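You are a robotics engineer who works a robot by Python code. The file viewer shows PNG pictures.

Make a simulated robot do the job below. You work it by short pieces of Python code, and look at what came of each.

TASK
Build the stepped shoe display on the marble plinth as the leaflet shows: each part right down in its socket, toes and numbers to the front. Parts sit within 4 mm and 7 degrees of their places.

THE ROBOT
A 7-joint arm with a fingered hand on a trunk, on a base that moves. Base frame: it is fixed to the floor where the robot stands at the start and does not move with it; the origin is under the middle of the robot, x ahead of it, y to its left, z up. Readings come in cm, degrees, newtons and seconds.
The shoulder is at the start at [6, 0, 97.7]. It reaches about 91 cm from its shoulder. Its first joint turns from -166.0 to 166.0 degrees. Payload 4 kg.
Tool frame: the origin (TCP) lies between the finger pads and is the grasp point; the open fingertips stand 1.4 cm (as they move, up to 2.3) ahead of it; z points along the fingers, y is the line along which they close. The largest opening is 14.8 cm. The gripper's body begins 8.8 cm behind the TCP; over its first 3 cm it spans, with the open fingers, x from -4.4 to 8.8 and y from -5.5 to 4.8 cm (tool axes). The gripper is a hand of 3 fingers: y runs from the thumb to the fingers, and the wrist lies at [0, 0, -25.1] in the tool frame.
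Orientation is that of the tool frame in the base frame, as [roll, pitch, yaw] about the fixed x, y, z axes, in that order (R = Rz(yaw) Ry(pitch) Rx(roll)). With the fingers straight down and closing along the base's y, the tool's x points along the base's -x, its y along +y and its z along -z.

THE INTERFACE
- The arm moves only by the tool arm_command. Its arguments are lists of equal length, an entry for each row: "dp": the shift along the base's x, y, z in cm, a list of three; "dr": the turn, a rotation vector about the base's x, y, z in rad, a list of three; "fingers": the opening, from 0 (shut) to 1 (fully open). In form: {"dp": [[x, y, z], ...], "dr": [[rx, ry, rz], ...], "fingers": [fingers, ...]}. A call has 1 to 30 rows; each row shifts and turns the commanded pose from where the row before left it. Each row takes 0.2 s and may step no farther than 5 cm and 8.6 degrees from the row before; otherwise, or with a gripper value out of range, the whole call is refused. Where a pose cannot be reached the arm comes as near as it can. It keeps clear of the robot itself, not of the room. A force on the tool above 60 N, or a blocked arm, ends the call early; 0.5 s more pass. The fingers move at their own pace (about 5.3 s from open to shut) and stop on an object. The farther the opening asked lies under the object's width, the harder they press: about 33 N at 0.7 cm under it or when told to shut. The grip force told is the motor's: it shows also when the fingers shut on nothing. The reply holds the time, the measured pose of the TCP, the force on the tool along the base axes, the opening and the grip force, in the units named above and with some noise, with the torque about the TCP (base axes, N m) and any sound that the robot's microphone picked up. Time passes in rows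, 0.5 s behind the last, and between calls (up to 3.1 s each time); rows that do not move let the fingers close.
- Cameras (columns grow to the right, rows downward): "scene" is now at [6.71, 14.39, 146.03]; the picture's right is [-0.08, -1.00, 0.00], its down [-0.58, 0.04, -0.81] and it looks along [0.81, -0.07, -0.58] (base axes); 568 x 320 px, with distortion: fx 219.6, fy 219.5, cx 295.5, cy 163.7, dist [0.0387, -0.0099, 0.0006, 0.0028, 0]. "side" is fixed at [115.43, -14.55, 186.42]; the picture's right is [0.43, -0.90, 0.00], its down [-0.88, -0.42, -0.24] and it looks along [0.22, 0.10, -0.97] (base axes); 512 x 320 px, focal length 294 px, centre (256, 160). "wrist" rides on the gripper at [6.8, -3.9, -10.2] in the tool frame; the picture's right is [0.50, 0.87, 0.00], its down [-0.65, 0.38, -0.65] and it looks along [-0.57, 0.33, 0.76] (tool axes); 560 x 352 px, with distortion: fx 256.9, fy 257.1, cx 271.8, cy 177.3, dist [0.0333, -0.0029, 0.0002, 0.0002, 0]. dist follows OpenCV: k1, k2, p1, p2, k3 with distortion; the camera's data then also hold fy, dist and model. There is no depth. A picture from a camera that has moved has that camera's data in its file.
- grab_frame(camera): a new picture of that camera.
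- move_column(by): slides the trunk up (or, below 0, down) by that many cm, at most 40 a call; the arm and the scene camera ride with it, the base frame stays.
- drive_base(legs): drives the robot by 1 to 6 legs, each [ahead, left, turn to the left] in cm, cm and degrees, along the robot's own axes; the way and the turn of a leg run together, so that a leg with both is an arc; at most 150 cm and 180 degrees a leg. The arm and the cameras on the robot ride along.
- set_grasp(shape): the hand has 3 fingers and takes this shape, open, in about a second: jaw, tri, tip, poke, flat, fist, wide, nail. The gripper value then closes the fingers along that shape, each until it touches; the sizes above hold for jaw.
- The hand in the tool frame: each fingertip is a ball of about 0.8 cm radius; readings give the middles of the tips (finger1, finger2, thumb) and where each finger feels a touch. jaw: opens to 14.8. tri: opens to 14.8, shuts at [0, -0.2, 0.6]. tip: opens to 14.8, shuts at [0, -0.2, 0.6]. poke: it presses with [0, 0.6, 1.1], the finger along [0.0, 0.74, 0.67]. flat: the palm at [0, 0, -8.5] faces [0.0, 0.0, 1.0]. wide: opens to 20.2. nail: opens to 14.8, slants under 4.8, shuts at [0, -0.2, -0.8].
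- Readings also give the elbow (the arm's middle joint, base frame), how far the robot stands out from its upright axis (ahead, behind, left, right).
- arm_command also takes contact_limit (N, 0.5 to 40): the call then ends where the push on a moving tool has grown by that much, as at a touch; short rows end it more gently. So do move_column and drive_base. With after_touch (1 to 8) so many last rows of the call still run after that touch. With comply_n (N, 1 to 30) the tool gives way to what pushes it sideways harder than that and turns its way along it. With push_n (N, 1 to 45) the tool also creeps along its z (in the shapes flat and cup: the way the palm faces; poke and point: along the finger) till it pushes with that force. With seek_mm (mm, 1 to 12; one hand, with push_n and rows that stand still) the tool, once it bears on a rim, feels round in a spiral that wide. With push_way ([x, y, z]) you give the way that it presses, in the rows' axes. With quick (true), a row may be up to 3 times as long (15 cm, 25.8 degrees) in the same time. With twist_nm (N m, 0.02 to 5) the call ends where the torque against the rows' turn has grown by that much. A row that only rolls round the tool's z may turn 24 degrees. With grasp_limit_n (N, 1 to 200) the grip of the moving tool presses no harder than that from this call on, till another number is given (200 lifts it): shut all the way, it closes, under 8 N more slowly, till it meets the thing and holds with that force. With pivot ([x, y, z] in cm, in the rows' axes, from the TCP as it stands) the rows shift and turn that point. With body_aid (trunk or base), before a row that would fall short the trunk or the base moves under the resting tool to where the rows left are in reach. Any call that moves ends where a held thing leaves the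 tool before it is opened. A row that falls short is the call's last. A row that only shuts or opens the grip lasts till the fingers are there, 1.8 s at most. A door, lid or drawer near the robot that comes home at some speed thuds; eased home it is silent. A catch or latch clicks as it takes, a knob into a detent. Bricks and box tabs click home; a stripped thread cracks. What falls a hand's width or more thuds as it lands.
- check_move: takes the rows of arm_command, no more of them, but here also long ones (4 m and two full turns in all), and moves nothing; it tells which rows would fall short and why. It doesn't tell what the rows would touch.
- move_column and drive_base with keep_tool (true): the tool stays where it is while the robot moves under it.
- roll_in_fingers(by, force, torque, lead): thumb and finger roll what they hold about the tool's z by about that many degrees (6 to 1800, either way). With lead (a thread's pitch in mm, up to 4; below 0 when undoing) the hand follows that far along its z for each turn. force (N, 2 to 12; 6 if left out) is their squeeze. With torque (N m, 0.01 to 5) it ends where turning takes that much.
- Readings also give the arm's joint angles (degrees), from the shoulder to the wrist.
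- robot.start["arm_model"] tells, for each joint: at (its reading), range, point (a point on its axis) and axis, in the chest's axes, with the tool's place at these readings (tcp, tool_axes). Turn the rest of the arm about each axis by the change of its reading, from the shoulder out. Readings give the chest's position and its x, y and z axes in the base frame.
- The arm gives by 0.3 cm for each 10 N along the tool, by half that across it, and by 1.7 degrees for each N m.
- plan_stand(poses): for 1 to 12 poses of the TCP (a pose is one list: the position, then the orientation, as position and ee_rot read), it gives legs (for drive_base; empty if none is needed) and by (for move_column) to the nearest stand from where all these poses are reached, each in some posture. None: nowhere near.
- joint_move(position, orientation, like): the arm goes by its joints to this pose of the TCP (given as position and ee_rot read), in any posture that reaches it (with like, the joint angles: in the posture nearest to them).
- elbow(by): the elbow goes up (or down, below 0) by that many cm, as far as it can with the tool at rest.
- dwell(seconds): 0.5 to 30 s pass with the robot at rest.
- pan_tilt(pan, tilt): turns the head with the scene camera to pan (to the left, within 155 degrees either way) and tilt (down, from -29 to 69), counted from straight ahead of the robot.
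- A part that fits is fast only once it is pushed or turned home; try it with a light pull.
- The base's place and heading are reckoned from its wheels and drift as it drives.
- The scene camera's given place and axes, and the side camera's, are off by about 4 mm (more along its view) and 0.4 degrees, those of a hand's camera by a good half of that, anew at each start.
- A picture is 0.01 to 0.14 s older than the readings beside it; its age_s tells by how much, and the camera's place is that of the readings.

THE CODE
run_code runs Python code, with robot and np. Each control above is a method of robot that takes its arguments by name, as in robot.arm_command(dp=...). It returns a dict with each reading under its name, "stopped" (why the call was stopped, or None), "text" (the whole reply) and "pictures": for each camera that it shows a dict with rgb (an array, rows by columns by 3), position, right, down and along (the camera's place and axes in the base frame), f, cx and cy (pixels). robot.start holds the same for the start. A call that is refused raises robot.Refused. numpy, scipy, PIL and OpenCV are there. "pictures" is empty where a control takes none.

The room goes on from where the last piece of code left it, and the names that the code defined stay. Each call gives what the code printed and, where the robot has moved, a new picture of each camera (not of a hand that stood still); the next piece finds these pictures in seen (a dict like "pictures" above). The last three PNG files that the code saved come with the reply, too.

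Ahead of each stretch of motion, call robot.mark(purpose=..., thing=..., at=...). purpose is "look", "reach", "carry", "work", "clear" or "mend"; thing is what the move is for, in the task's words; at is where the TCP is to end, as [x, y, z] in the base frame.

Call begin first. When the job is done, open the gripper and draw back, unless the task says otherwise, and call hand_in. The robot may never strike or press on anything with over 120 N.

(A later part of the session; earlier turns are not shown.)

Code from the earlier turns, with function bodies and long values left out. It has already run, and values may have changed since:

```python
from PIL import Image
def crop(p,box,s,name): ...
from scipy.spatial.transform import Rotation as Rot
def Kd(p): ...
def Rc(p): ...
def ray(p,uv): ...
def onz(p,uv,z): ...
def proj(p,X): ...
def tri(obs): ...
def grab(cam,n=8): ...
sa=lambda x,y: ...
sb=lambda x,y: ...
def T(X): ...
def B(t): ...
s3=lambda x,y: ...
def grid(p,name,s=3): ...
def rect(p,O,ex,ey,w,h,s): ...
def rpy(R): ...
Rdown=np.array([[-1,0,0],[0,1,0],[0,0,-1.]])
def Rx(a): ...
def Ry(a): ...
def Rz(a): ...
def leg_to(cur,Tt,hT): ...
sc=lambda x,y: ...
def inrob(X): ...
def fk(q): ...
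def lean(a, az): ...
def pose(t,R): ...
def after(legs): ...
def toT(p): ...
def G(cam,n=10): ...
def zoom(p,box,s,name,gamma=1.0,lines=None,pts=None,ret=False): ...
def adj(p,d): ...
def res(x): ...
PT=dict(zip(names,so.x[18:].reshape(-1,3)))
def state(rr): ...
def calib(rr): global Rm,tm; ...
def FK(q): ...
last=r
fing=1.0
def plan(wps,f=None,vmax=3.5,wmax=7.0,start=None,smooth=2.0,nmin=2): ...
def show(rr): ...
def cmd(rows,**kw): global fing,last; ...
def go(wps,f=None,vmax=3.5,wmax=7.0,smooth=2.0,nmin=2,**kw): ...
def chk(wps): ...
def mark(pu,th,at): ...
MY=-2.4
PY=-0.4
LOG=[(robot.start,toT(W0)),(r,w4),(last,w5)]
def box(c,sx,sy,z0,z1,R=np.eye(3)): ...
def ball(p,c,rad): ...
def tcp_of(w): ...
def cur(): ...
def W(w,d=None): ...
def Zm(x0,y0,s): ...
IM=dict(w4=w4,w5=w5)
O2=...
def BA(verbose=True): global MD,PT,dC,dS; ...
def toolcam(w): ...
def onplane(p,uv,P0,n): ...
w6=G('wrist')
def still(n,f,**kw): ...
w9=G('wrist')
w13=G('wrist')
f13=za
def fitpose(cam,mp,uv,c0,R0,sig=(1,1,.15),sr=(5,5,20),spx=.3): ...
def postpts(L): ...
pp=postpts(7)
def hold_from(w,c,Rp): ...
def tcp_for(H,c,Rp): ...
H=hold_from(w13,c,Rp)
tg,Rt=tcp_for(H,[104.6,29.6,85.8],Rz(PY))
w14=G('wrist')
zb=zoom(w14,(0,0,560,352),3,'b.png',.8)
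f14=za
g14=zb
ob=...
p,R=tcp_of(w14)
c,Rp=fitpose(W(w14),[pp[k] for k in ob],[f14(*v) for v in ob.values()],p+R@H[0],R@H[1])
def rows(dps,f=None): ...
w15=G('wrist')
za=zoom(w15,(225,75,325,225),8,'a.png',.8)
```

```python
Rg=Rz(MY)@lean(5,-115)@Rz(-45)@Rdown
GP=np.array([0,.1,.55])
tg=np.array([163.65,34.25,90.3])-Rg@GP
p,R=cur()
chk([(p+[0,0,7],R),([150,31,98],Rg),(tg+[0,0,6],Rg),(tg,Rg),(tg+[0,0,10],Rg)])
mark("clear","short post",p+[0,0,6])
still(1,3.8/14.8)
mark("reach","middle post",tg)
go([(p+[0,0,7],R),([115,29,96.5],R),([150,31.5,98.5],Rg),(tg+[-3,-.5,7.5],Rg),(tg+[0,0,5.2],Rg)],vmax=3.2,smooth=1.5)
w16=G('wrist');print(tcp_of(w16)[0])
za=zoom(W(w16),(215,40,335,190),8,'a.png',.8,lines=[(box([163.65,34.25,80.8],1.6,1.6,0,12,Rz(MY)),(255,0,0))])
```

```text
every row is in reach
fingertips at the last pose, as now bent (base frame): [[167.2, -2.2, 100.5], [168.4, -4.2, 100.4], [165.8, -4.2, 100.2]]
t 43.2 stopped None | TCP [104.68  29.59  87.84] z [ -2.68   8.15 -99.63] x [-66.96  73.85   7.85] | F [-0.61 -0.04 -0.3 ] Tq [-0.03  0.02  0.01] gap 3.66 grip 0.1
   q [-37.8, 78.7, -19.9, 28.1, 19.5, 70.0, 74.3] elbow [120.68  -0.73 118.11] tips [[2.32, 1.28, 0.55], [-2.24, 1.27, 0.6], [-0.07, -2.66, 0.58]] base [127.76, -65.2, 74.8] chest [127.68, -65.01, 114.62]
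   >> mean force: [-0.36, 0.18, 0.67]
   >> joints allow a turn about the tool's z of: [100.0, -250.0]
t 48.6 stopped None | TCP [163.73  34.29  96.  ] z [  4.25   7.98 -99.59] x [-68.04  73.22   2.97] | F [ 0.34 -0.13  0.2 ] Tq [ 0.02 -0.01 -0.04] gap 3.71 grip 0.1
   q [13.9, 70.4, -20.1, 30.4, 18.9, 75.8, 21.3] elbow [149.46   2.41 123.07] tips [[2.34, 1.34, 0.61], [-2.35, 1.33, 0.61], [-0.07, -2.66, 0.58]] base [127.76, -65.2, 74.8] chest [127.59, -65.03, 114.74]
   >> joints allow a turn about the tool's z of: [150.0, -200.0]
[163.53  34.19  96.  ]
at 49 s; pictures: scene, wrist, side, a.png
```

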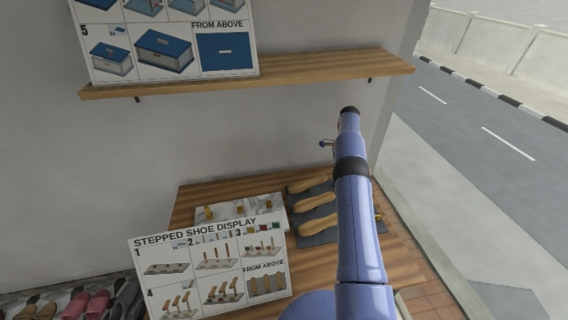

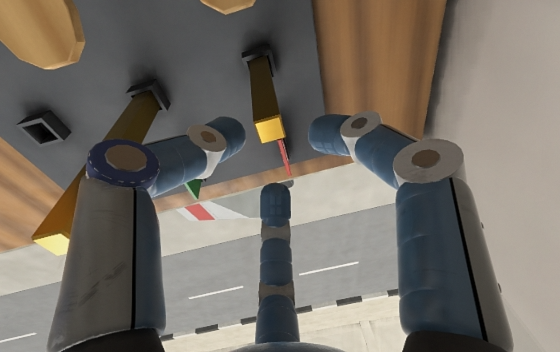

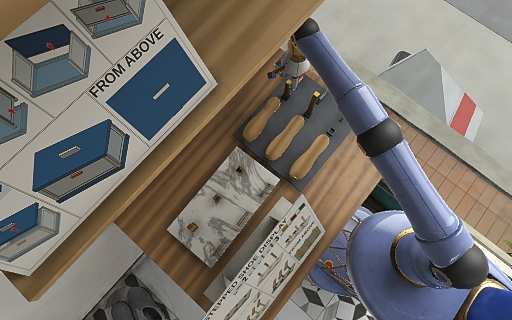

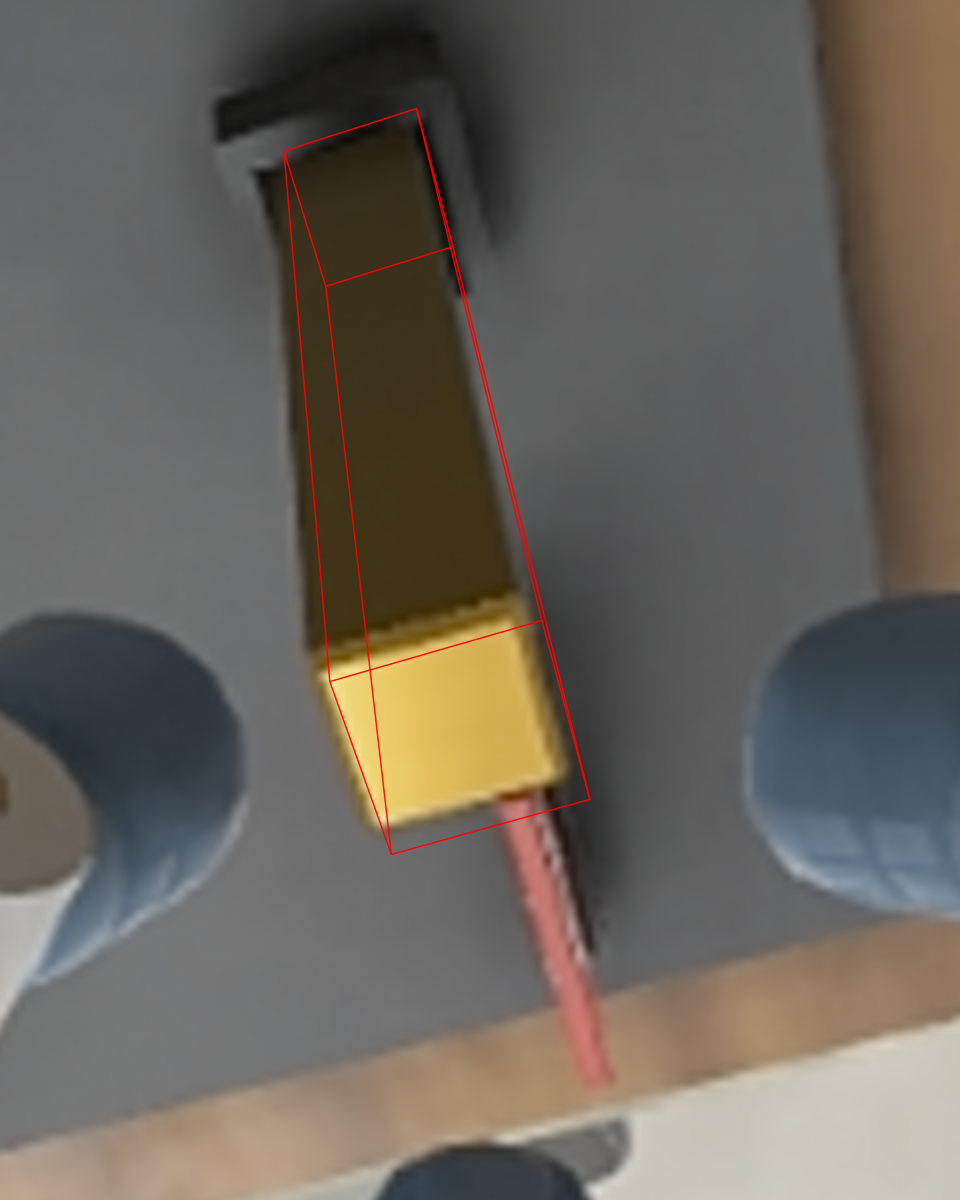

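```python
pp=postpts(12)
ob=dict(oFL=(307,658),oBL=(519,594),iFL=(322,676),iBL=(512,618),iBR=(559,778),iFR=(376,829))
cM,RM=fitpose(W(w16),[pp[k] for k in ob],[za(*v) for v in ob.values()],np.array([163.65,34.25,80.8]),Rz(MY),sig=(1,1,.1),sr=(.2,.2,20))
print([onz(W(w16),za(*v),82.4) for v in [(254,170),(469,294)]])
IM['w16']=w16;O2['M']['w16']=za(442,725);O2['hM_FLb']['w16']=za(212,102)
print(cM+RM@[0,0,9.5])
```

```text
fit [163.41  34.15  80.92] rpy [-0.02 -0.01 -2.1 ] res [-0.19  0.09  0.03  0.21  0.19 -0.3  -0.16  0.08 -0.34 -0.01  0.47 -0.12] sd [0.06 0.04 0.07 0.2  0.2  0.44]
[array([162.43,  33.24,  82.4 ]), array([164.48,  35.07,  82.4 ])]
[163.41  34.16  90.42]
at 49 s; pictures: none, as the robot has not moved
```

```python
tg=np.array([163.45,34.15,90.4])-Rg@np.array([0.03,.05,.55])
go([(tg+[0,0,3],Rg),(tg,Rg)],vmax=1.8)
w17=G('wrist');print(tg,tcp_of(w17)[0])
still(2,0.0,grasp_limit_n=14)
w18=G('wrist')
Image.fromarray(np.hstack([zoom(W(w),(225,70,335,240),6,None,.7,ret=True,lines=[(box(cM,1.6,1.6,0,11.9,RM),(255,0,0))]) for w in (w17,w18)])).save('a.png')
```

```text
t 49.9 stopped None | TCP [163.62  34.21  90.99] z [  4.38   7.84 -99.6 ] x [-67.92  73.34   2.79] | F [ 0.29 -1.27  0.2 ] Tq [-0.02 -0.01  0.01] gap 3.71 grip 0.0
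   q [13.2, 72.8, -19.4, 34.8, 19.1, 69.1, 20.7] elbow [149.21   3.1  121.19] tips [[2.34, 1.34, 0.61], [-2.35, 1.33, 0.61], [-0.07, -2.66, 0.58]] base [127.76, -65.2, 74.8] chest [127.6, -65.03, 114.74]
   >> joints allow a turn about the tool's z of: [160.0, -200.0]
[163.41  34.05  90.94] [163.48  34.09  90.86]
t 51.7 stopped None | TCP [163.62  34.21  90.99] z [  4.38   7.84 -99.6 ] x [-67.92  73.34   2.79] | F [ 0.4  -0.42 -0.7 ] Tq [-0.06  0.03  0.  ] gap 1.64 grip 14.1
   q [13.2, 72.8, -19.4, 34.8, 19.1, 69.1, 20.7] elbow [149.21   3.1  121.19] tips [[1.18, 0.66, 0.48], [-1.28, 0.75, 0.49], [-0.02, -1.64, 0.53]] base [127.76, -65.2, 74.8] chest [127.6, -65.03, 114.74]
   >> mean force: [-0.02, -0.24, -0.01]
   >> touch: [[0.82, 0.37, 0.47], [-0.9, 0.39, 0.42], [-0.1, -1.09, 0.53]]
   >> joints allow a turn about the tool's z of: [160.0, -200.0]
at 52 s; pictures: scene, wrist, side, a.png
```

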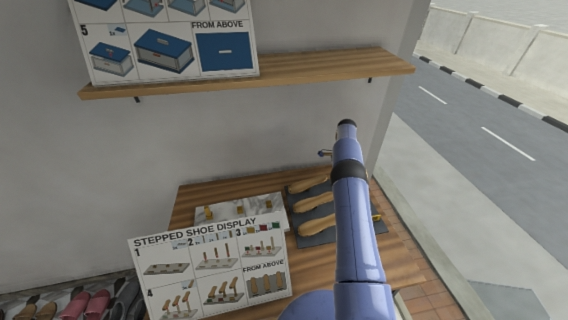

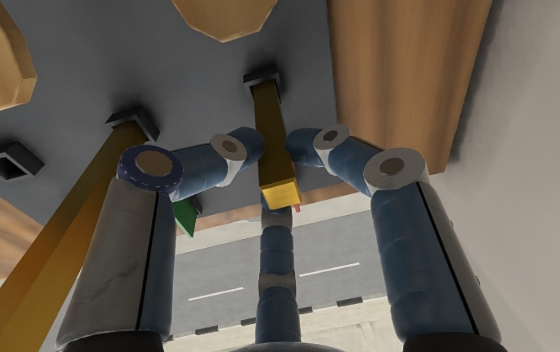

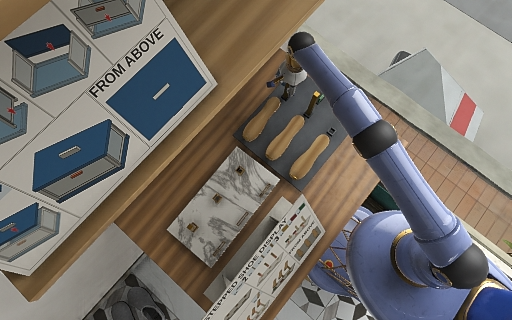

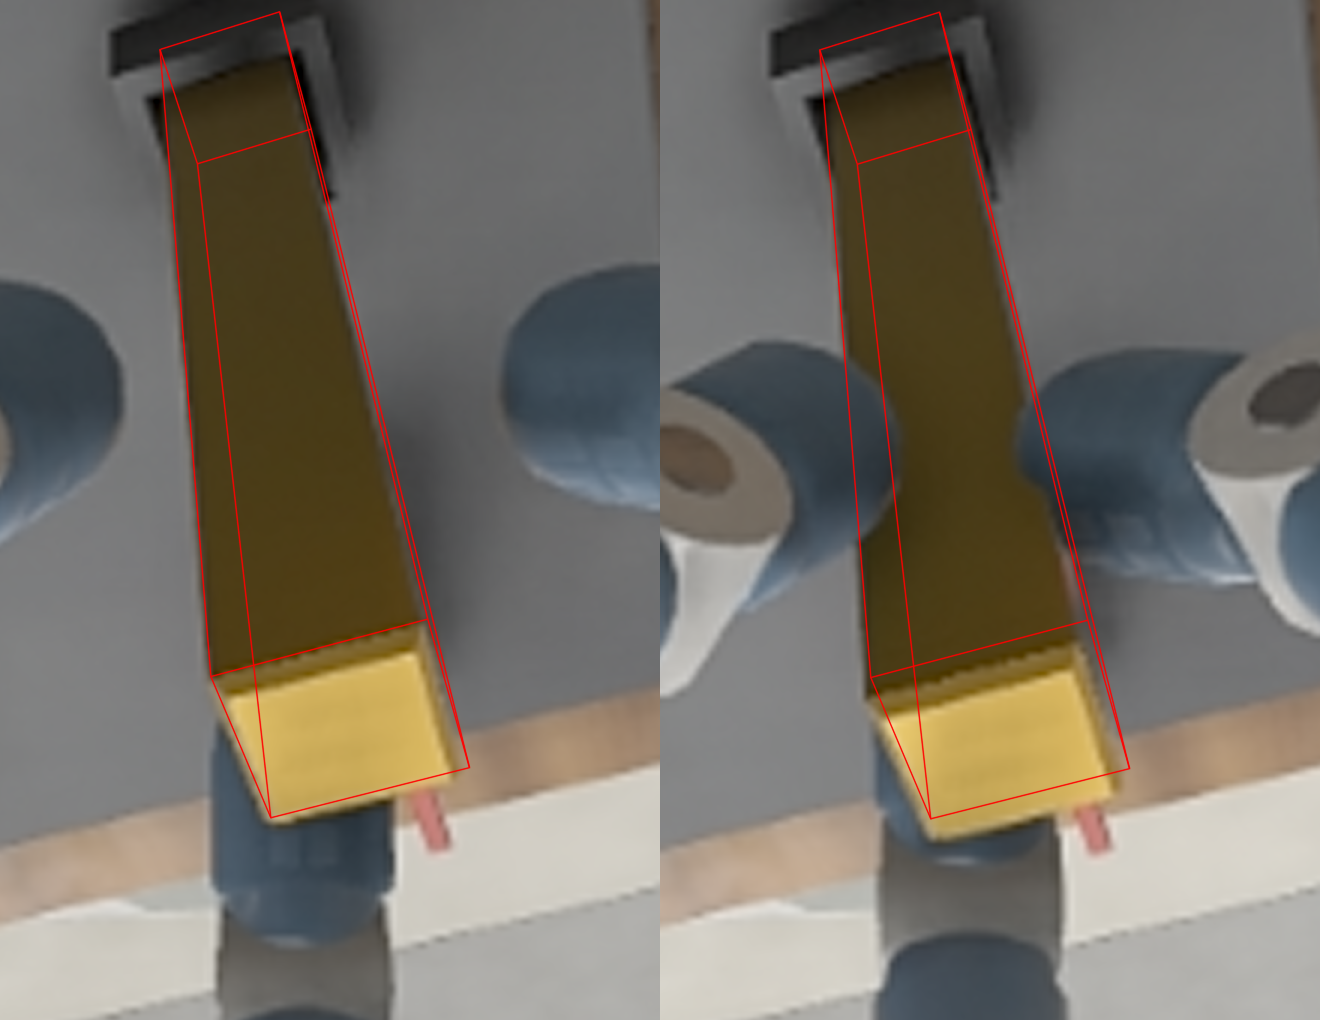

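```python
H=hold_from(w18,cM,RM);zpick=tcp_of(w18)[0][2]
tg,Rt=tcp_for(H,[117.1,29.5,86.0],Rz(PY));print(tg)
mark("carry","middle post",tg-[0,0,3.6])
p,R=cur()
go([(p+[0,0,4],R),(p+[0,-.3,9.6],R),([152,32,100.5],Rt),([122,29.5,98],Rt),(tg+[.5,0,1.2],Rt),(tg,Rt)],vmax=2.5,smooth=1.2)
w19=G('wrist');print(tcp_of(w19)[0])
za=zoom(W(w19),(230,60,320,220),8,'a.png',.8)
```

```text
[117.17  29.44  95.94]
t 57.1 stopped None | TCP [117.18  29.49  96.14] z [  4.14   7.23 -99.65] x [-70.07  71.31   2.27] | F [ 0.56  0.23 -1.3 ] Tq [ 0.01 -0.03 -0.05] gap 1.63 grip 13.9
   q [-34.1, 57.0, -20.5, 58.6, 14.9, 63.9, 60.2] elbow [124.2   -2.71 130.24] tips [[1.12, 0.6, 0.58], [-1.37, 0.73, 0.43], [-0.02, -1.64, 0.53]] base [127.76, -65.2, 74.8] chest [127.57, -65.03, 114.77]
   >> touch: [[0.83, 0.21, 0.44], [-0.93, 0.28, 0.45], [-0.09, -1.01, 0.61]]
   >> joints allow a turn about the tool's z of: [130.0, -260.0]
[117.04  29.28  95.97]
at 57 s; pictures: scene, wrist, side, a.png
```

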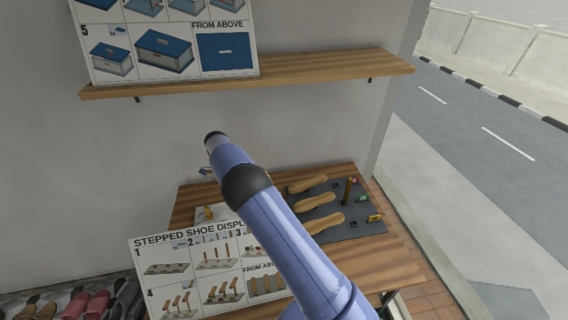

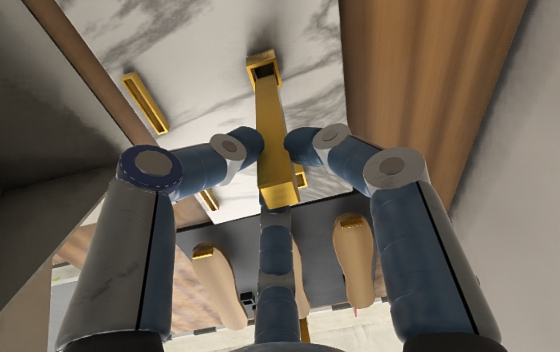

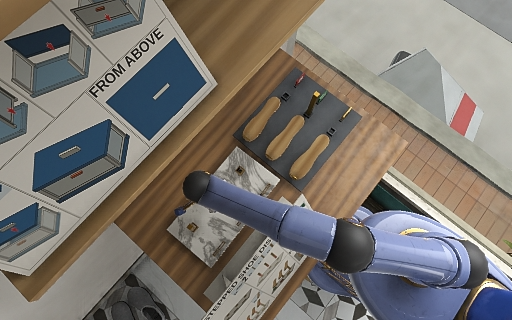

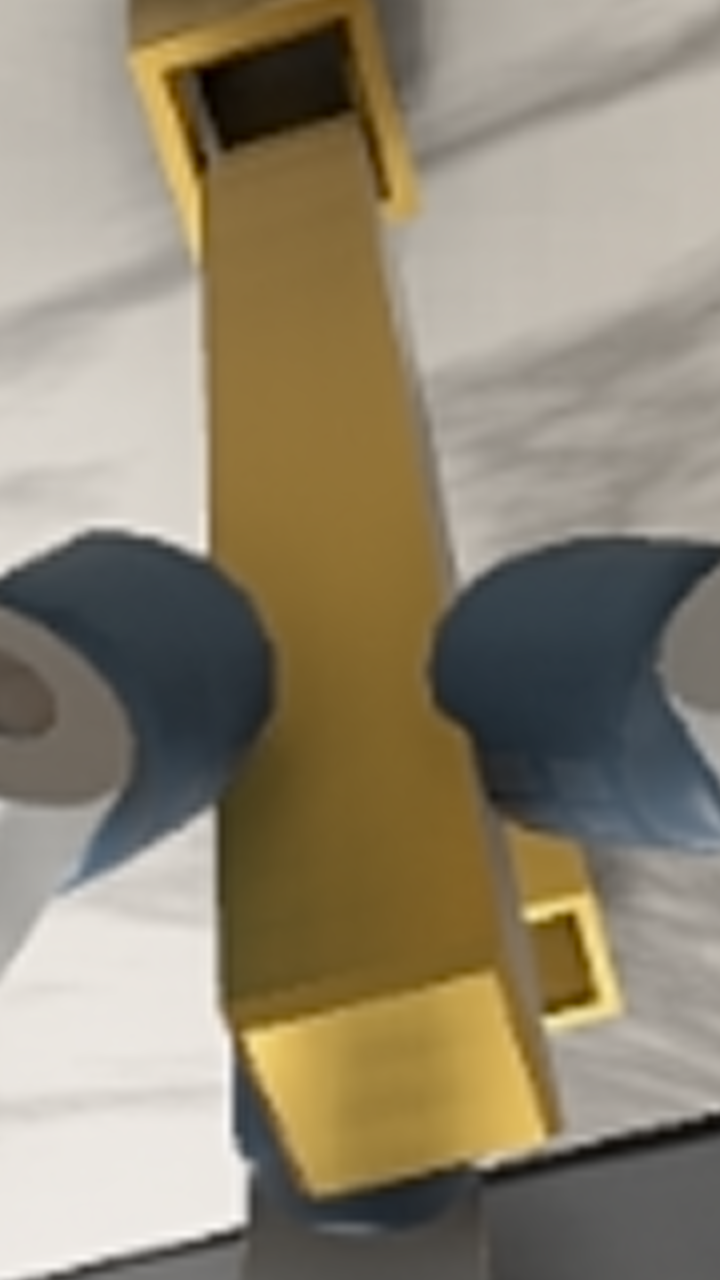

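```python
ob=dict(bFL=(208,162),bBL=(355,113),oFL=(222,1010),oBL=(500,938),iFL=(243,1033),iBL=(491,970),iBR=(548,1137),iFR=(313,1198))
p,R=tcp_of(w19)
c,Rp=fitpose(W(w19),[pp[k] for k in ob],[za(*v) for v in ob.values()],p+R@H[0],R@H[1])
for z in (84.3,84.55):
    Q=np.array([onz(W(w19),za(*v),z) for v in [(128,55),(421,213),(162,73),(391,199),(348,18)]]);print(z,(Q[0]+Q[1])/2,(Q[2]+Q[3])/2,Q[1]-Q[0],Q[4]-Q[2])
print(onz(W(w19),za(624,1015),84.55))
```

```text
fit [117.18  29.52  86.03] rpy [ 1.58 -0.19  0.52] res [-0.76  0.19  0.72 -0.06 -0.47  0.23  0.34  0.22 -0.15 -0.04  0.01  0.01 -0.07  0.1   0.37 -0.65] sd [0.02 0.02 0.04 0.09 0.14 0.36]
84.3 [117.05  29.41  84.3 ] [117.06  29.41  84.3 ] [2.49 2.45 0.  ] [0.06 1.97 0.  ]
84.55 [116.96  29.42  84.55] [116.97  29.42  84.55] [2.46 2.42 0.  ] [0.06 1.94 0.  ]
[130.78  30.53  84.55]
at 57 s; pictures: none, as the robot has not moved
```

```python
def insert(w,c,Rp,ct,Rt_,first,total,limit=4,n1=2):
    Hh=hold_from(w,c,Rp);p,R=tcp_of(w)
    tg,Rt=tcp_for(Hh,[ct[0],ct[1],c[2]-first],Rt_)
    rv=Rot.from_matrix(Rt@R.T).as_rotvec();n=int(np.ceil((total-first)/.3))
    rw=rows([(tg-p)/n1]*n1+[[0,0,-(total-first)/n]]*n)
    rw['dr']=[[float(a) for a in B(rv/n1)]]*n1+[[0,0,0]]*n
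    return cmd(rw,contact_limit=limit)
insert(w19,c,Rp,[117.0,29.42],Rz(-.6),.7,4.1)
w20=G('wrist');print(tcp_of(w20)[0],zpick)
za=zoom(W(w20),(230,50,320,220),7,'a.png',.8)
```

```text
t 60.6 stopped stopped in row 14: the force on the tool changed by as much as was asked; the commanded pose now lies on the row's line, as far along as the tool got | TCP [117.09  29.73  92.35] z [  3.74   4.93 -99.81] x [-68.32  73.01   1.05] | F [-0.11  0.49 -0.2 ] Tq [ 0.03 -0.   -0.03] gap 1.76 grip 14.6
   q [-33.0, 61.3, -19.6, 56.4, 15.9, 62.7, 61.2] elbow [124.19  -1.05 127.98] tips [[1.12, 0.6, 0.58], [-1.37, 0.73, 0.43], [-0.02, -1.64, 0.53]] base [127.76, -65.2, 74.8] chest [127.58, -65.03, 114.76]
   >> touch: [[0.77, 0.19, 0.47], [-0.98, 0.23, 0.52], [-0.11, -1.1, 0.5]]
   >> joints allow a turn about the tool's z of: [120.0, -260.0]
   >> stopped in row 14: the force on the tool changed by as much as was asked; the commanded pose now lies on the row's line, as far along as the tool got
[117.    29.68  92.23] 90.85117667652298
at 61 s; pictures: scene, wrist, side, a.png
```

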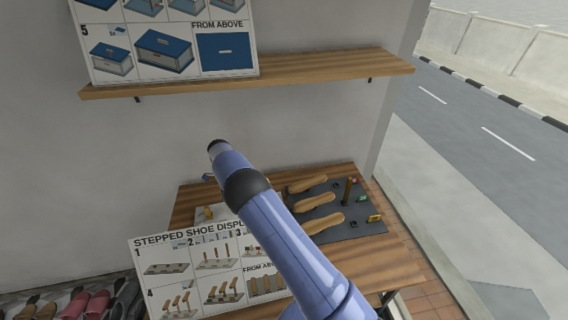

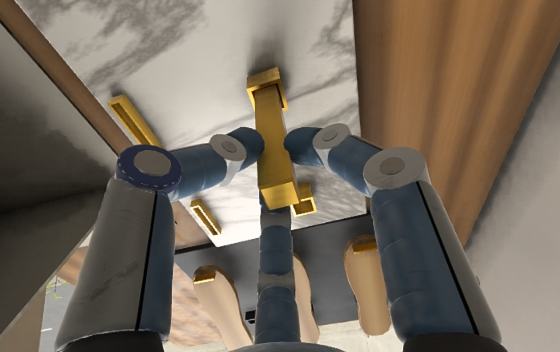

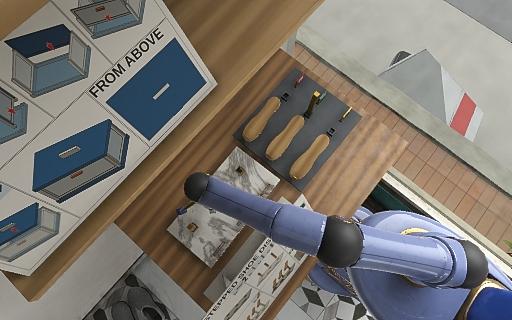

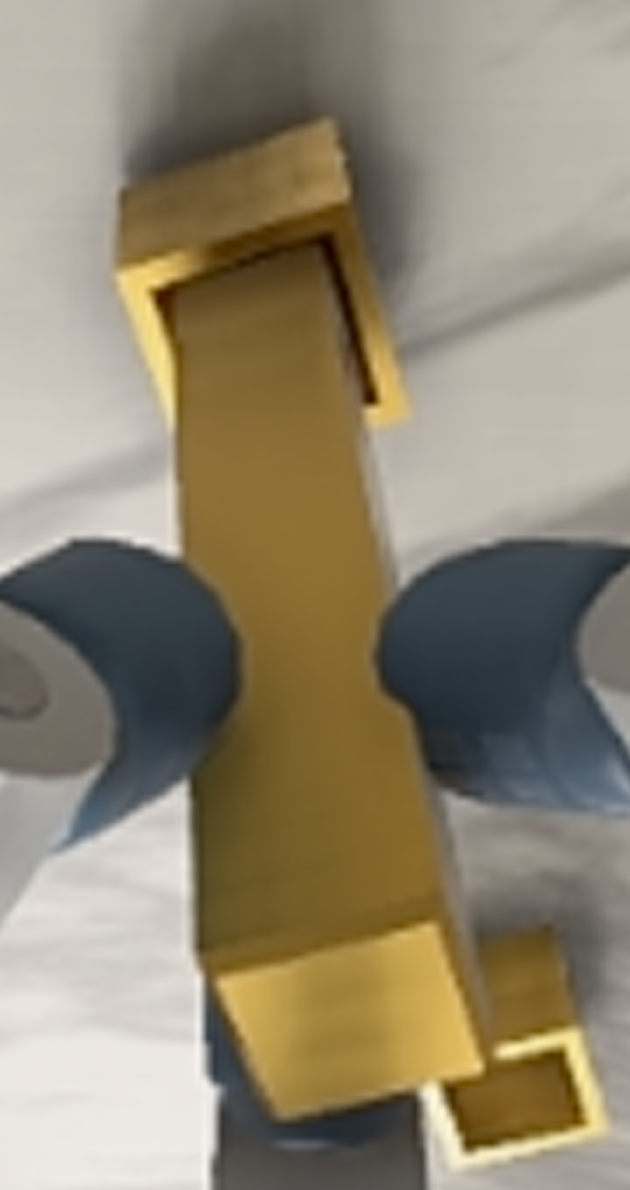

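```python
Rg=Rz(MY)@Rz(-45)@Rdown
tg=np.array([162.9,23.15,95.5])-Rg@np.array([0.03,.05,.55])
p,R=cur()
mark("clear","middle post",p+[0,0,6])
still(1,3.8/14.8)
mark("reach","tall post",tg)
go([(p+[0,0,7],R),([125,28,100.5],R),(tg+[-4,.3,7.0],Rg),(tg+[0,0,5.2],Rg)],vmax=3.2,smooth=1.5)
w21=G('wrist');print(tcp_of(w21)[0])
za=zoom(W(w21),(215,40,335,190),8,'a.png',.8,lines=[(box([162.9,23.15,80.9],1.6,1.6,0,16.9,Rz(MY)),(255,0,0))])
```

```text
t 61.9 stopped None | TCP [117.08  29.75  92.32] z [  3.74   4.93 -99.81] x [-68.32  73.01   1.05] | F [0.49 0.11 0.5 ] Tq [-0.    0.01 -0.08] gap 3.98 grip 0.2
   q [-33.0, 61.3, -19.6, 56.4, 15.9, 62.7, 61.2] elbow [124.14  -1.1  127.84] tips [[2.36, 1.31, 0.66], [-2.33, 1.24, 0.55], [-0.04, -2.68, 0.64]] base [127.76, -65.2, 74.8] chest [127.58, -65.03, 114.76]
   >> mean force: [-0.04, 0.19, 0.47]
   >> joints allow a turn about the tool's z of: [120.0, -260.0]
t 66.2 stopped None | TCP [162.92  23.04 101.45] z [   0.25   -0.01 -100.  ] x [-68.2   73.14  -0.17] | F [0.67 0.67 0.2 ] Tq [ 0.    0.   -0.03] gap 3.95 grip 0.0
   q [10.6, 45.3, -20.7, 70.7, 15.7, 66.6, 13.1] elbow [146.23  -3.53 135.99] tips [[2.26, 1.33, 0.62], [-2.35, 1.25, 0.55], [-0.04, -2.68, 0.64]] base [127.76, -65.2, 74.8] chest [127.59, -65.03, 114.77]
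   >> joints allow a turn about the tool's z of: [180.0, -220.0]
[162.82  23.16 101.32]
at 66 s; pictures: scene, wrist, side, a.png
```

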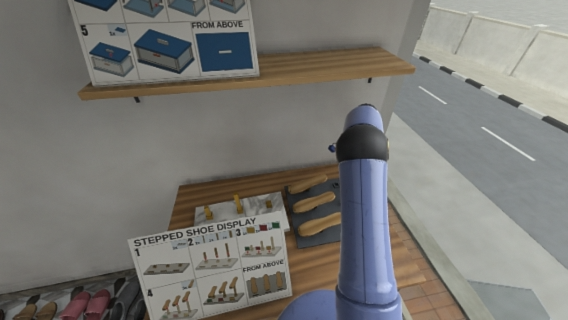

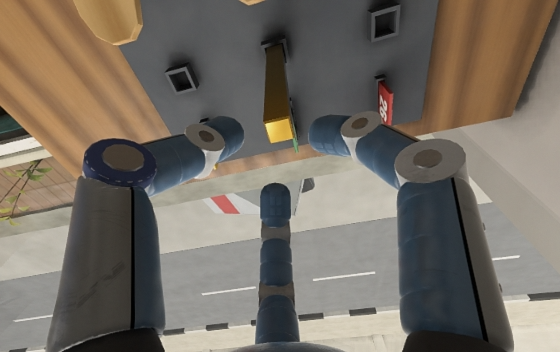

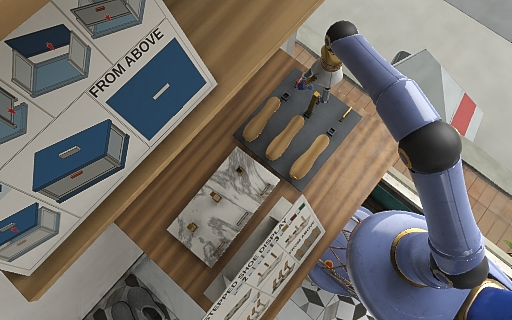

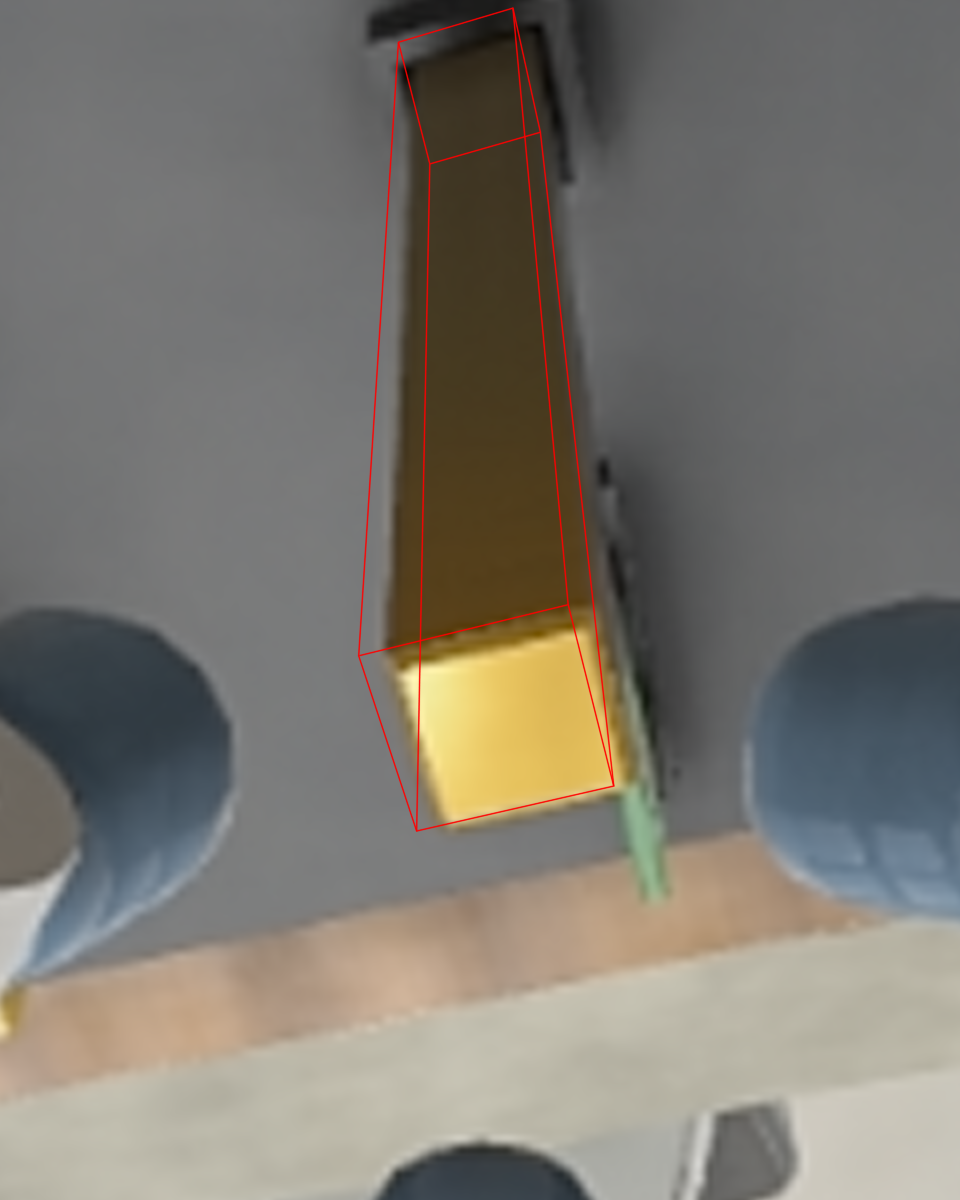

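```python
pp=postpts(17)
ob=dict(oFL=(384,652),oBL=(592,603),iFL=(398,672),iBL=(582,629),iBR=(623,790),iFR=(449,828))
cL,RL=fitpose(W(w21),[pp[k] for k in ob],[za(*v) for v in ob.values()],np.array([162.9,23.2,80.9]),Rz(MY),sig=(1,1,.1),sr=(.2,.2,20))
assert np.linalg.norm(cL-[162.9,23.2,80.9])<.5
tg=np.array([cL[0],cL[1],95.5])-Rg@np.array([0.0,.05,.55])
go([(tg+[0,0,3],Rg),(tg,Rg)],vmax=1.8)
w22=G('wrist');print(tg,tcp_of(w22)[0])
still(2,0.0,grasp_limit_n=14)
w23=G('wrist')
Image.fromarray(np.hstack([zoom(W(w),(225,50,335,240),6,None,.7,ret=True,lines=[(box(cL,1.6,1.6,0,16.9,RL),(255,0,0))]) for w in (w22,w23)])).save('a.png')
```

```text
fit [162.95  23.33  80.96] rpy [ 0.02 -0.05 -2.63] res [-0.19  0.52  0.17  0.32  0.11 -0.07  0.2  -0.19 -0.09 -0.39 -0.21 -0.24] sd [0.07 0.06 0.07 0.2  0.2  0.45]
t 67.6 stopped None | TCP [162.96  23.11  96.01] z [   0.23   -0.26 -100.  ] x [-67.3   73.96  -0.35] | F [-0.58 -0.13  0.1 ] Tq [-0.02 -0.01  0.  ] gap 3.95 grip 0.1
   q [10.0, 49.8, -21.6, 72.8, 18.7, 60.9, 11.8] elbow [146.2   -1.7  133.75] tips [[2.26, 1.33, 0.62], [-2.35, 1.25, 0.55], [-0.04, -2.68, 0.64]] base [127.76, -65.2, 74.8] chest [127.6, -65.03, 114.78]
   >> joints allow a turn about the tool's z of: [180.0, -220.0]
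[162.92  23.3   96.05] [163.    23.21  95.94]
t 69.4 stopped None | TCP [162.96  23.09  96.  ] z [   0.23   -0.26 -100.  ] x [-67.3   73.96  -0.35] | F [-0.27 -0.16 -0.3 ] Tq [-0.05 -0.    0.  ] gap 1.79 grip 14.0
   q [10.0, 49.8, -21.6, 72.8, 18.6, 60.9, 11.8] elbow [146.2   -1.7  133.75] tips [[1.25, 0.7, 0.49], [-1.19, 0.78, 0.51], [0.07, -1.54, 0.47]] base [127.76, -65.2, 74.8] chest [127.6, -65.03, 114.77]
   >> mean force: [0.06, 0.08, 0.26]
   >> touch: [[0.78, 0.4, 0.48], [-0.92, 0.4, 0.52], [0.03, -0.98, 0.48]]
   >> joints allow a turn about the tool's z of: [180.0, -220.0]
at 69 s; pictures: scene, wrist, side, a.png
```

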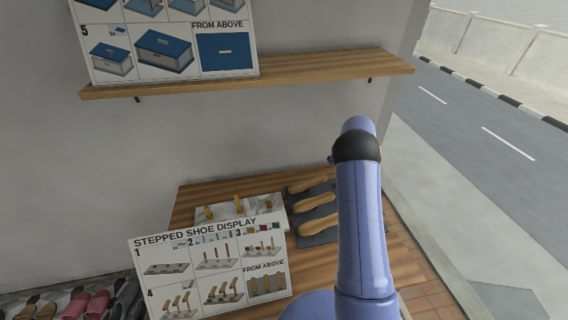

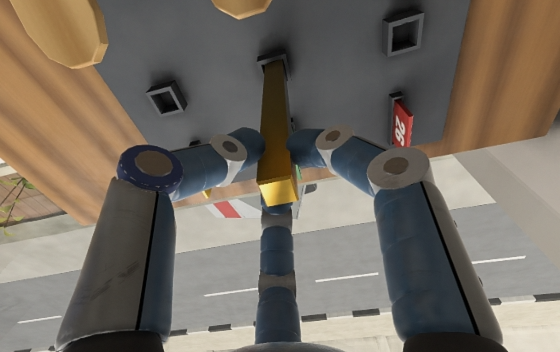

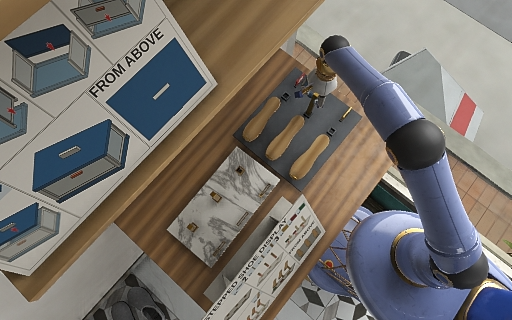

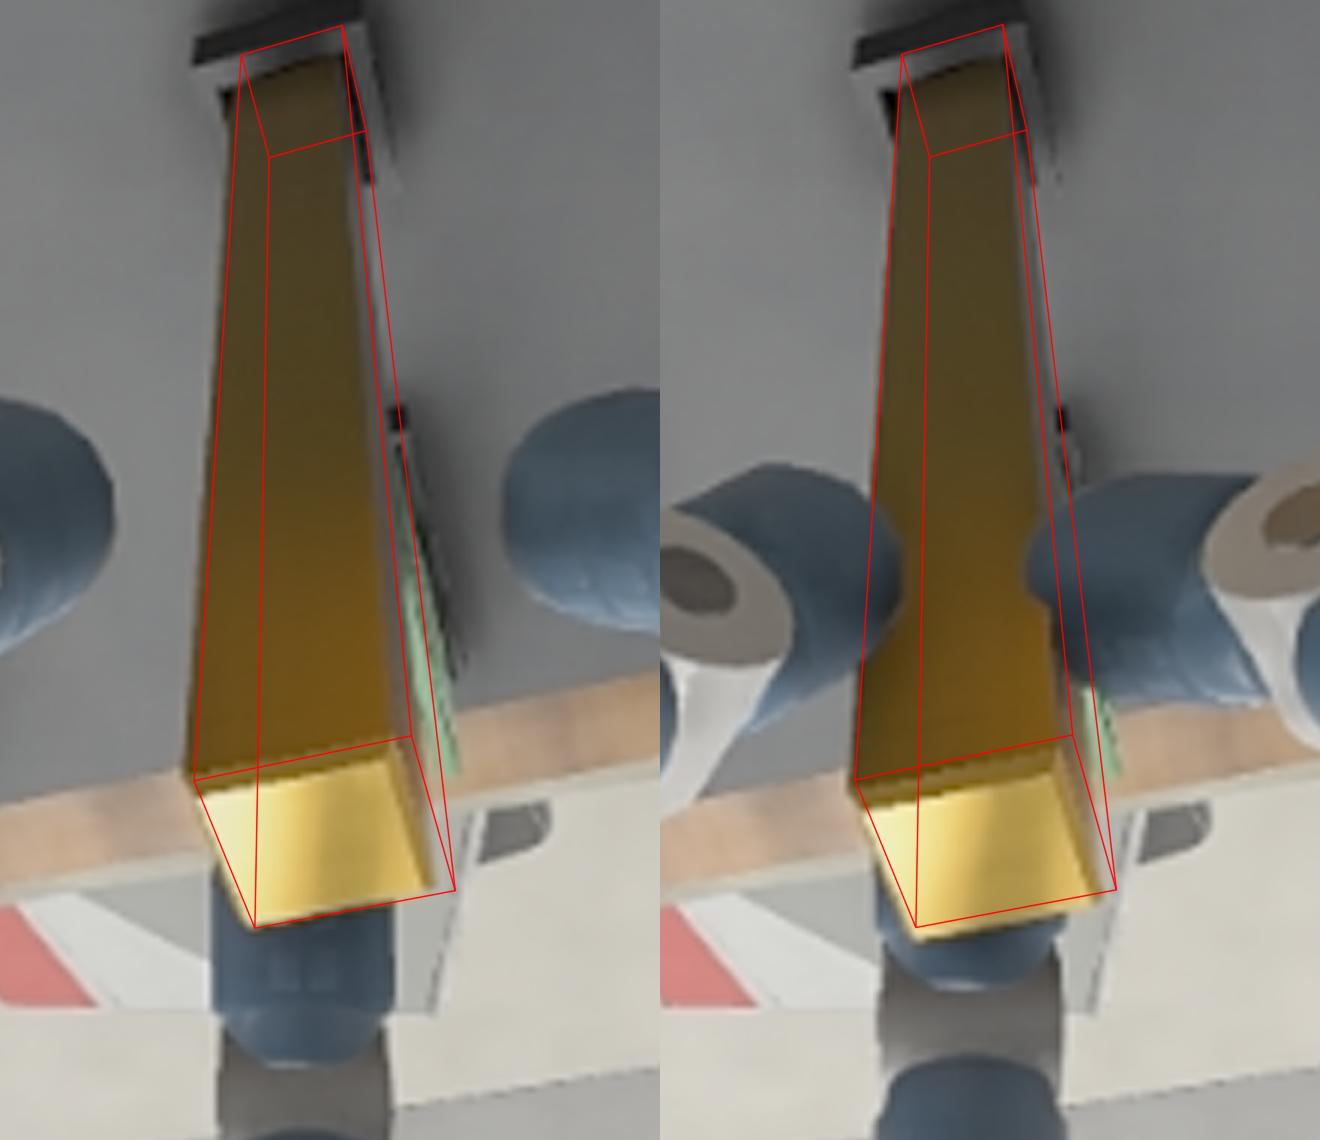

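```python
H=hold_from(w23,cL,RL);zpick=tcp_of(w23)[0][2]
tg,Rt=tcp_for(H,[129.55,29.35,86.0],Rz(-.6));print(tg)
mark("carry","tall post",tg-[0,0,3.6])
p,R=cur()
go([(p+[0,0,4],R),(p+[0,0,9.8],R),([153,23.5,105.5],Rt),([135,28.2,103],Rt),(tg+[.5,0,1.2],Rt),(tg,Rt)],vmax=2.3,smooth=1.2)
w24=G('wrist');print(tcp_of(w24)[0])
za=zoom(W(w24),(235,30,325,220),7,'a.png',.8)
zb=zoom(W(w24),(250,30,300,80),16,'b.png',.8)
```

```text
[129.62  29.22 100.99]
t 74.3 stopped None | TCP [129.75  29.26 101.25] z [   0.12   -0.37 -100.  ] x [-69.84  71.57  -0.35] | F [-0.73  0.04 -0.5 ] Tq [-0.   -0.04  0.04] gap 1.76 grip 13.4
   q [-20.9, 48.8, -18.1, 63.9, 14.4, 69.6, 47.3] elbow [131.43  -2.22 134.65] tips [[1.25, 0.7, 0.49], [-1.31, 0.59, 0.48], [-0.06, -1.61, 0.48]] base [127.76, -65.2, 74.8] chest [127.59, -65.03, 114.78]
   >> touch: [[0.8, 0.37, 0.53], [-0.95, 0.19, 0.49], [-0.08, -1.03, 0.49]]
   >> joints allow a turn about the tool's z of: [140.0, -240.0]
[129.65  29.12 101.17]
at 74 s; pictures: scene, wrist, side, a.png, b.png
```

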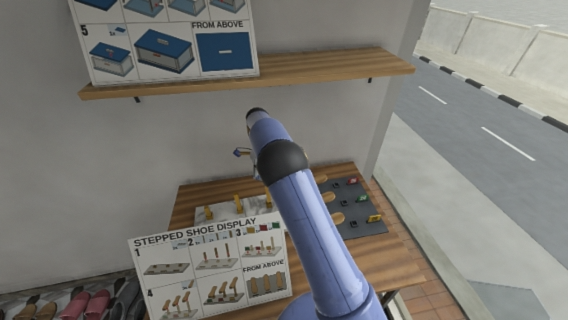

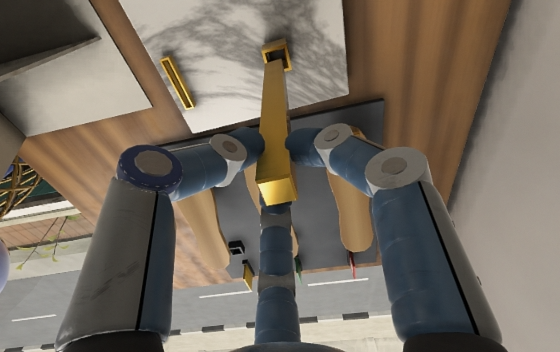

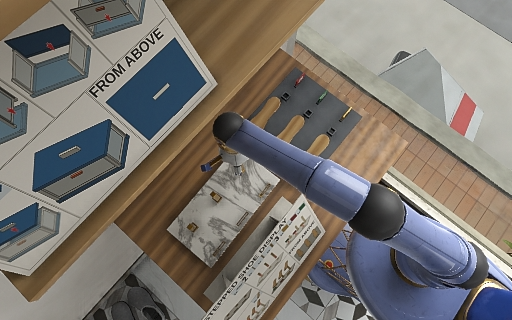

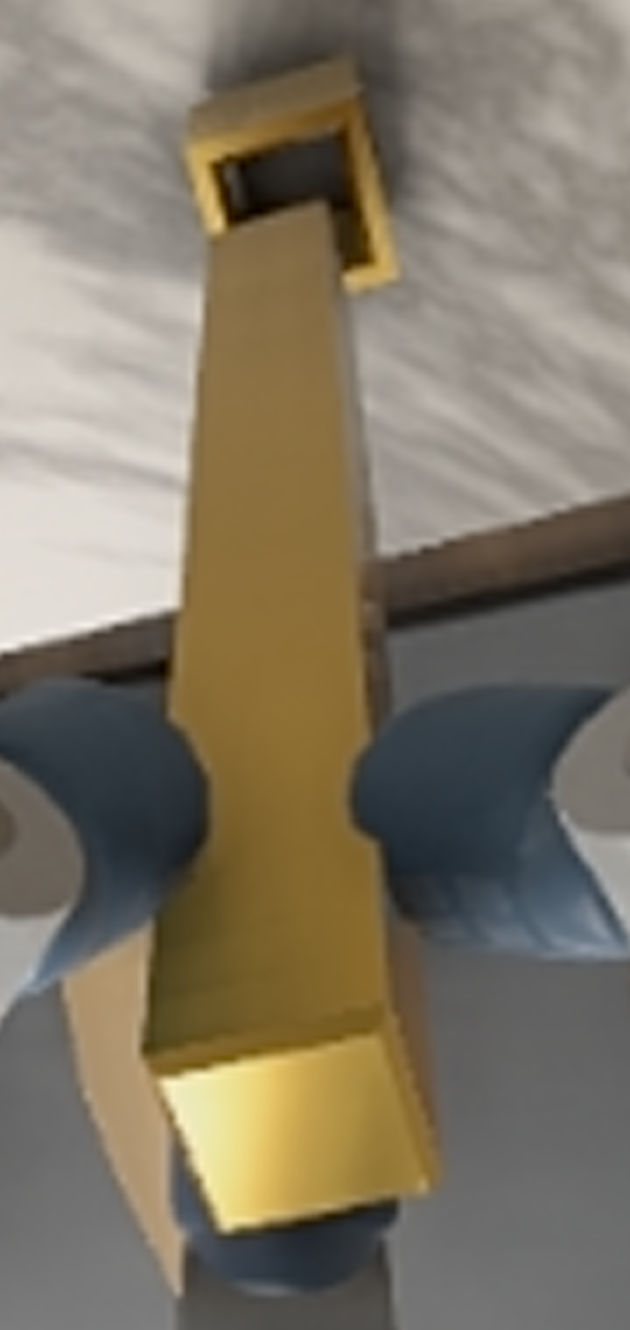

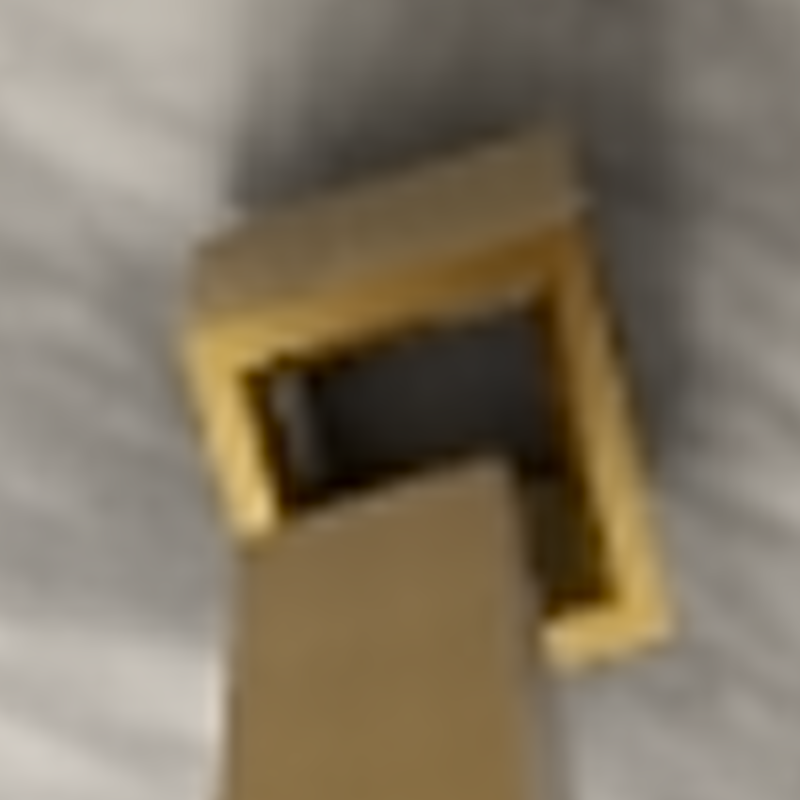

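```python
ob=dict(bFL=zb(236,540),bBL=zb(505,452),oFL=za(141,1054),oBL=za(386,998),iFL=za(159,1078),iBL=za(376,1032),iBR=za(429,1190),iFR=za(221,1234))
p,R=tcp_of(w24)
c,Rp=fitpose(W(w24),[pp[k] for k in ob],list(ob.values()),p+R@H[0],R@H[1])
Q=np.array([onz(W(w24),zb(*v),84.5) for v in [(178,333),(680,640),(234,370),(618,600),(555,280)]]);ct=Q[:4].mean(0);print(ct,Q[1]-Q[0],Q[4]-Q[2])
assert np.linalg.norm((ct-c)[:2])<.7 and np.abs(rpy(Rp)).max()<3
insert(w24,c,Rp,ct,Rz(-.6),.7,4.3)
w25=G('wrist');print(tcp_of(w25)[0],zpick)
za=zoom(W(w25),(230,30,320,220),6,'a.png',.8)
```

```text
fit [129.89  29.1   86.23] rpy [-0.08 -1.04  0.13] res [ 0.09 -0.15 -0.07  0.22 -0.56  0.57  0.43  0.66 -0.32 -0.14  0.23 -0.42 -0.02 -0.18  0.24 -0.59] sd [0.02 0.02 0.04 0.07 0.11 0.35]
[129.67  29.34  84.5 ] [2.57 2.51 0.  ] [0.06 1.99 0.  ]
t 77.6 stopped stopped in row 14: the force on the tool changed by as much as was asked; the commanded pose now lies on the row's line, as far along as the tool got | TCP [129.73  29.35  97.63] z [ -1.6    0.15 -99.99] x [-69.34  72.05   1.22] | F [ 0.83  0.4  -0.9 ] Tq [ 0.01 -0.01 -0.03] gap 1.74 grip 14.2
   q [-20.2, 51.2, -17.1, 66.0, 15.6, 64.8, 46.6] elbow [131.02  -1.41 133.22] tips [[1.15, 0.62, 0.52], [-1.31, 0.59, 0.48], [-0.06, -1.61, 0.48]] base [127.76, -65.2, 74.8] chest [127.59, -65.03, 114.77]
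   >> touch: [[0.75, 0.32, 0.5], [-0.91, 0.33, 0.54], [-0.13, -1.05, 0.55]]
   >> joints allow a turn about the tool's z of: [140.0, -250.0]
   >> stopped in row 14: the force on the tool changed by as much as was asked; the commanded pose now lies on the row's line, as far along as the tool got
[129.55  29.37  97.46] 95.94185412541601
at 78 s; pictures: scene, wrist, side, a.png
```

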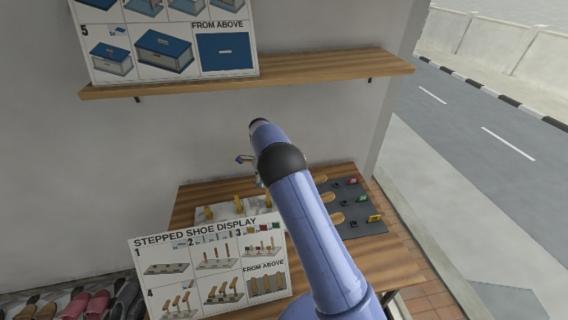

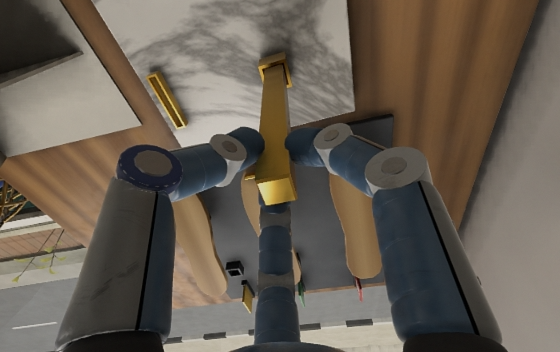

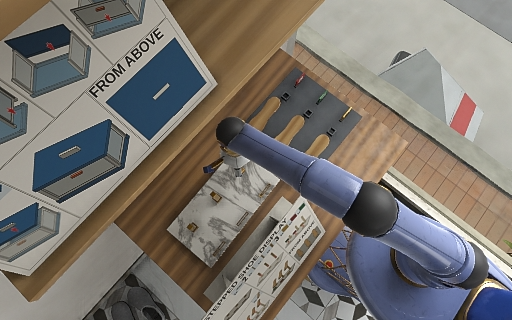

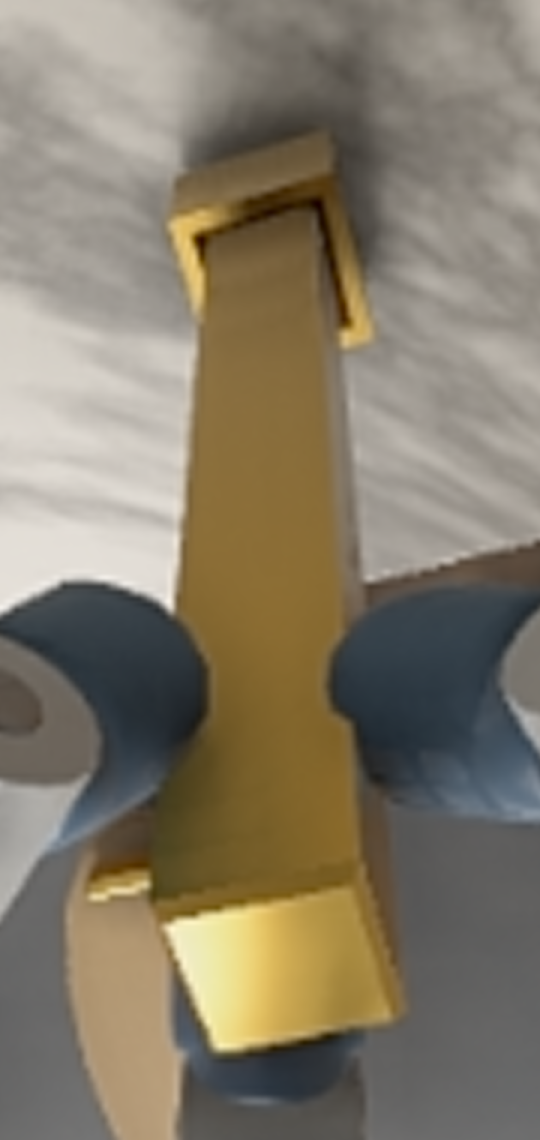

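```python
za=zoom(w6,(185,155,405,285),7,'a.png',.7)
def tile(items,name,g=.8):
    ims=[zoom(p,b,s,None,g,ret=True,lines=(l[0] if l else None)) for p,b,s,*l in items];h=max(i.shape[0] for i in ims)
    xs=np.r_[0,np.cumsum([i.shape[1] for i in ims])]
    Image.fromarray(np.hstack([np.pad(i,((0,h-i.shape[0]),(0,0),(0,0))) for i in ims])).save(name)
    def f(x,y):
        k=int(np.searchsorted(xs,x,'right')-1);b,s=items[k][1:3];return (b[0]+(x-xs[k]+.5)/s-.5,b[1]+(y+.5)/s-.5)
    return f
zb=tile([(w19,(115,65,175,140),9),(w14,(180,210,230,265),10),(w24,(155,50,205,115),10)],'b.png')
zc=tile([(w9,(410,135,480,235),8),(w22,(380,85,425,155),10),(w21,(365,65,405,135),10)],'c.png',.7)
```

```text
at 78 s; pictures: a.png, b.png, c.png
```

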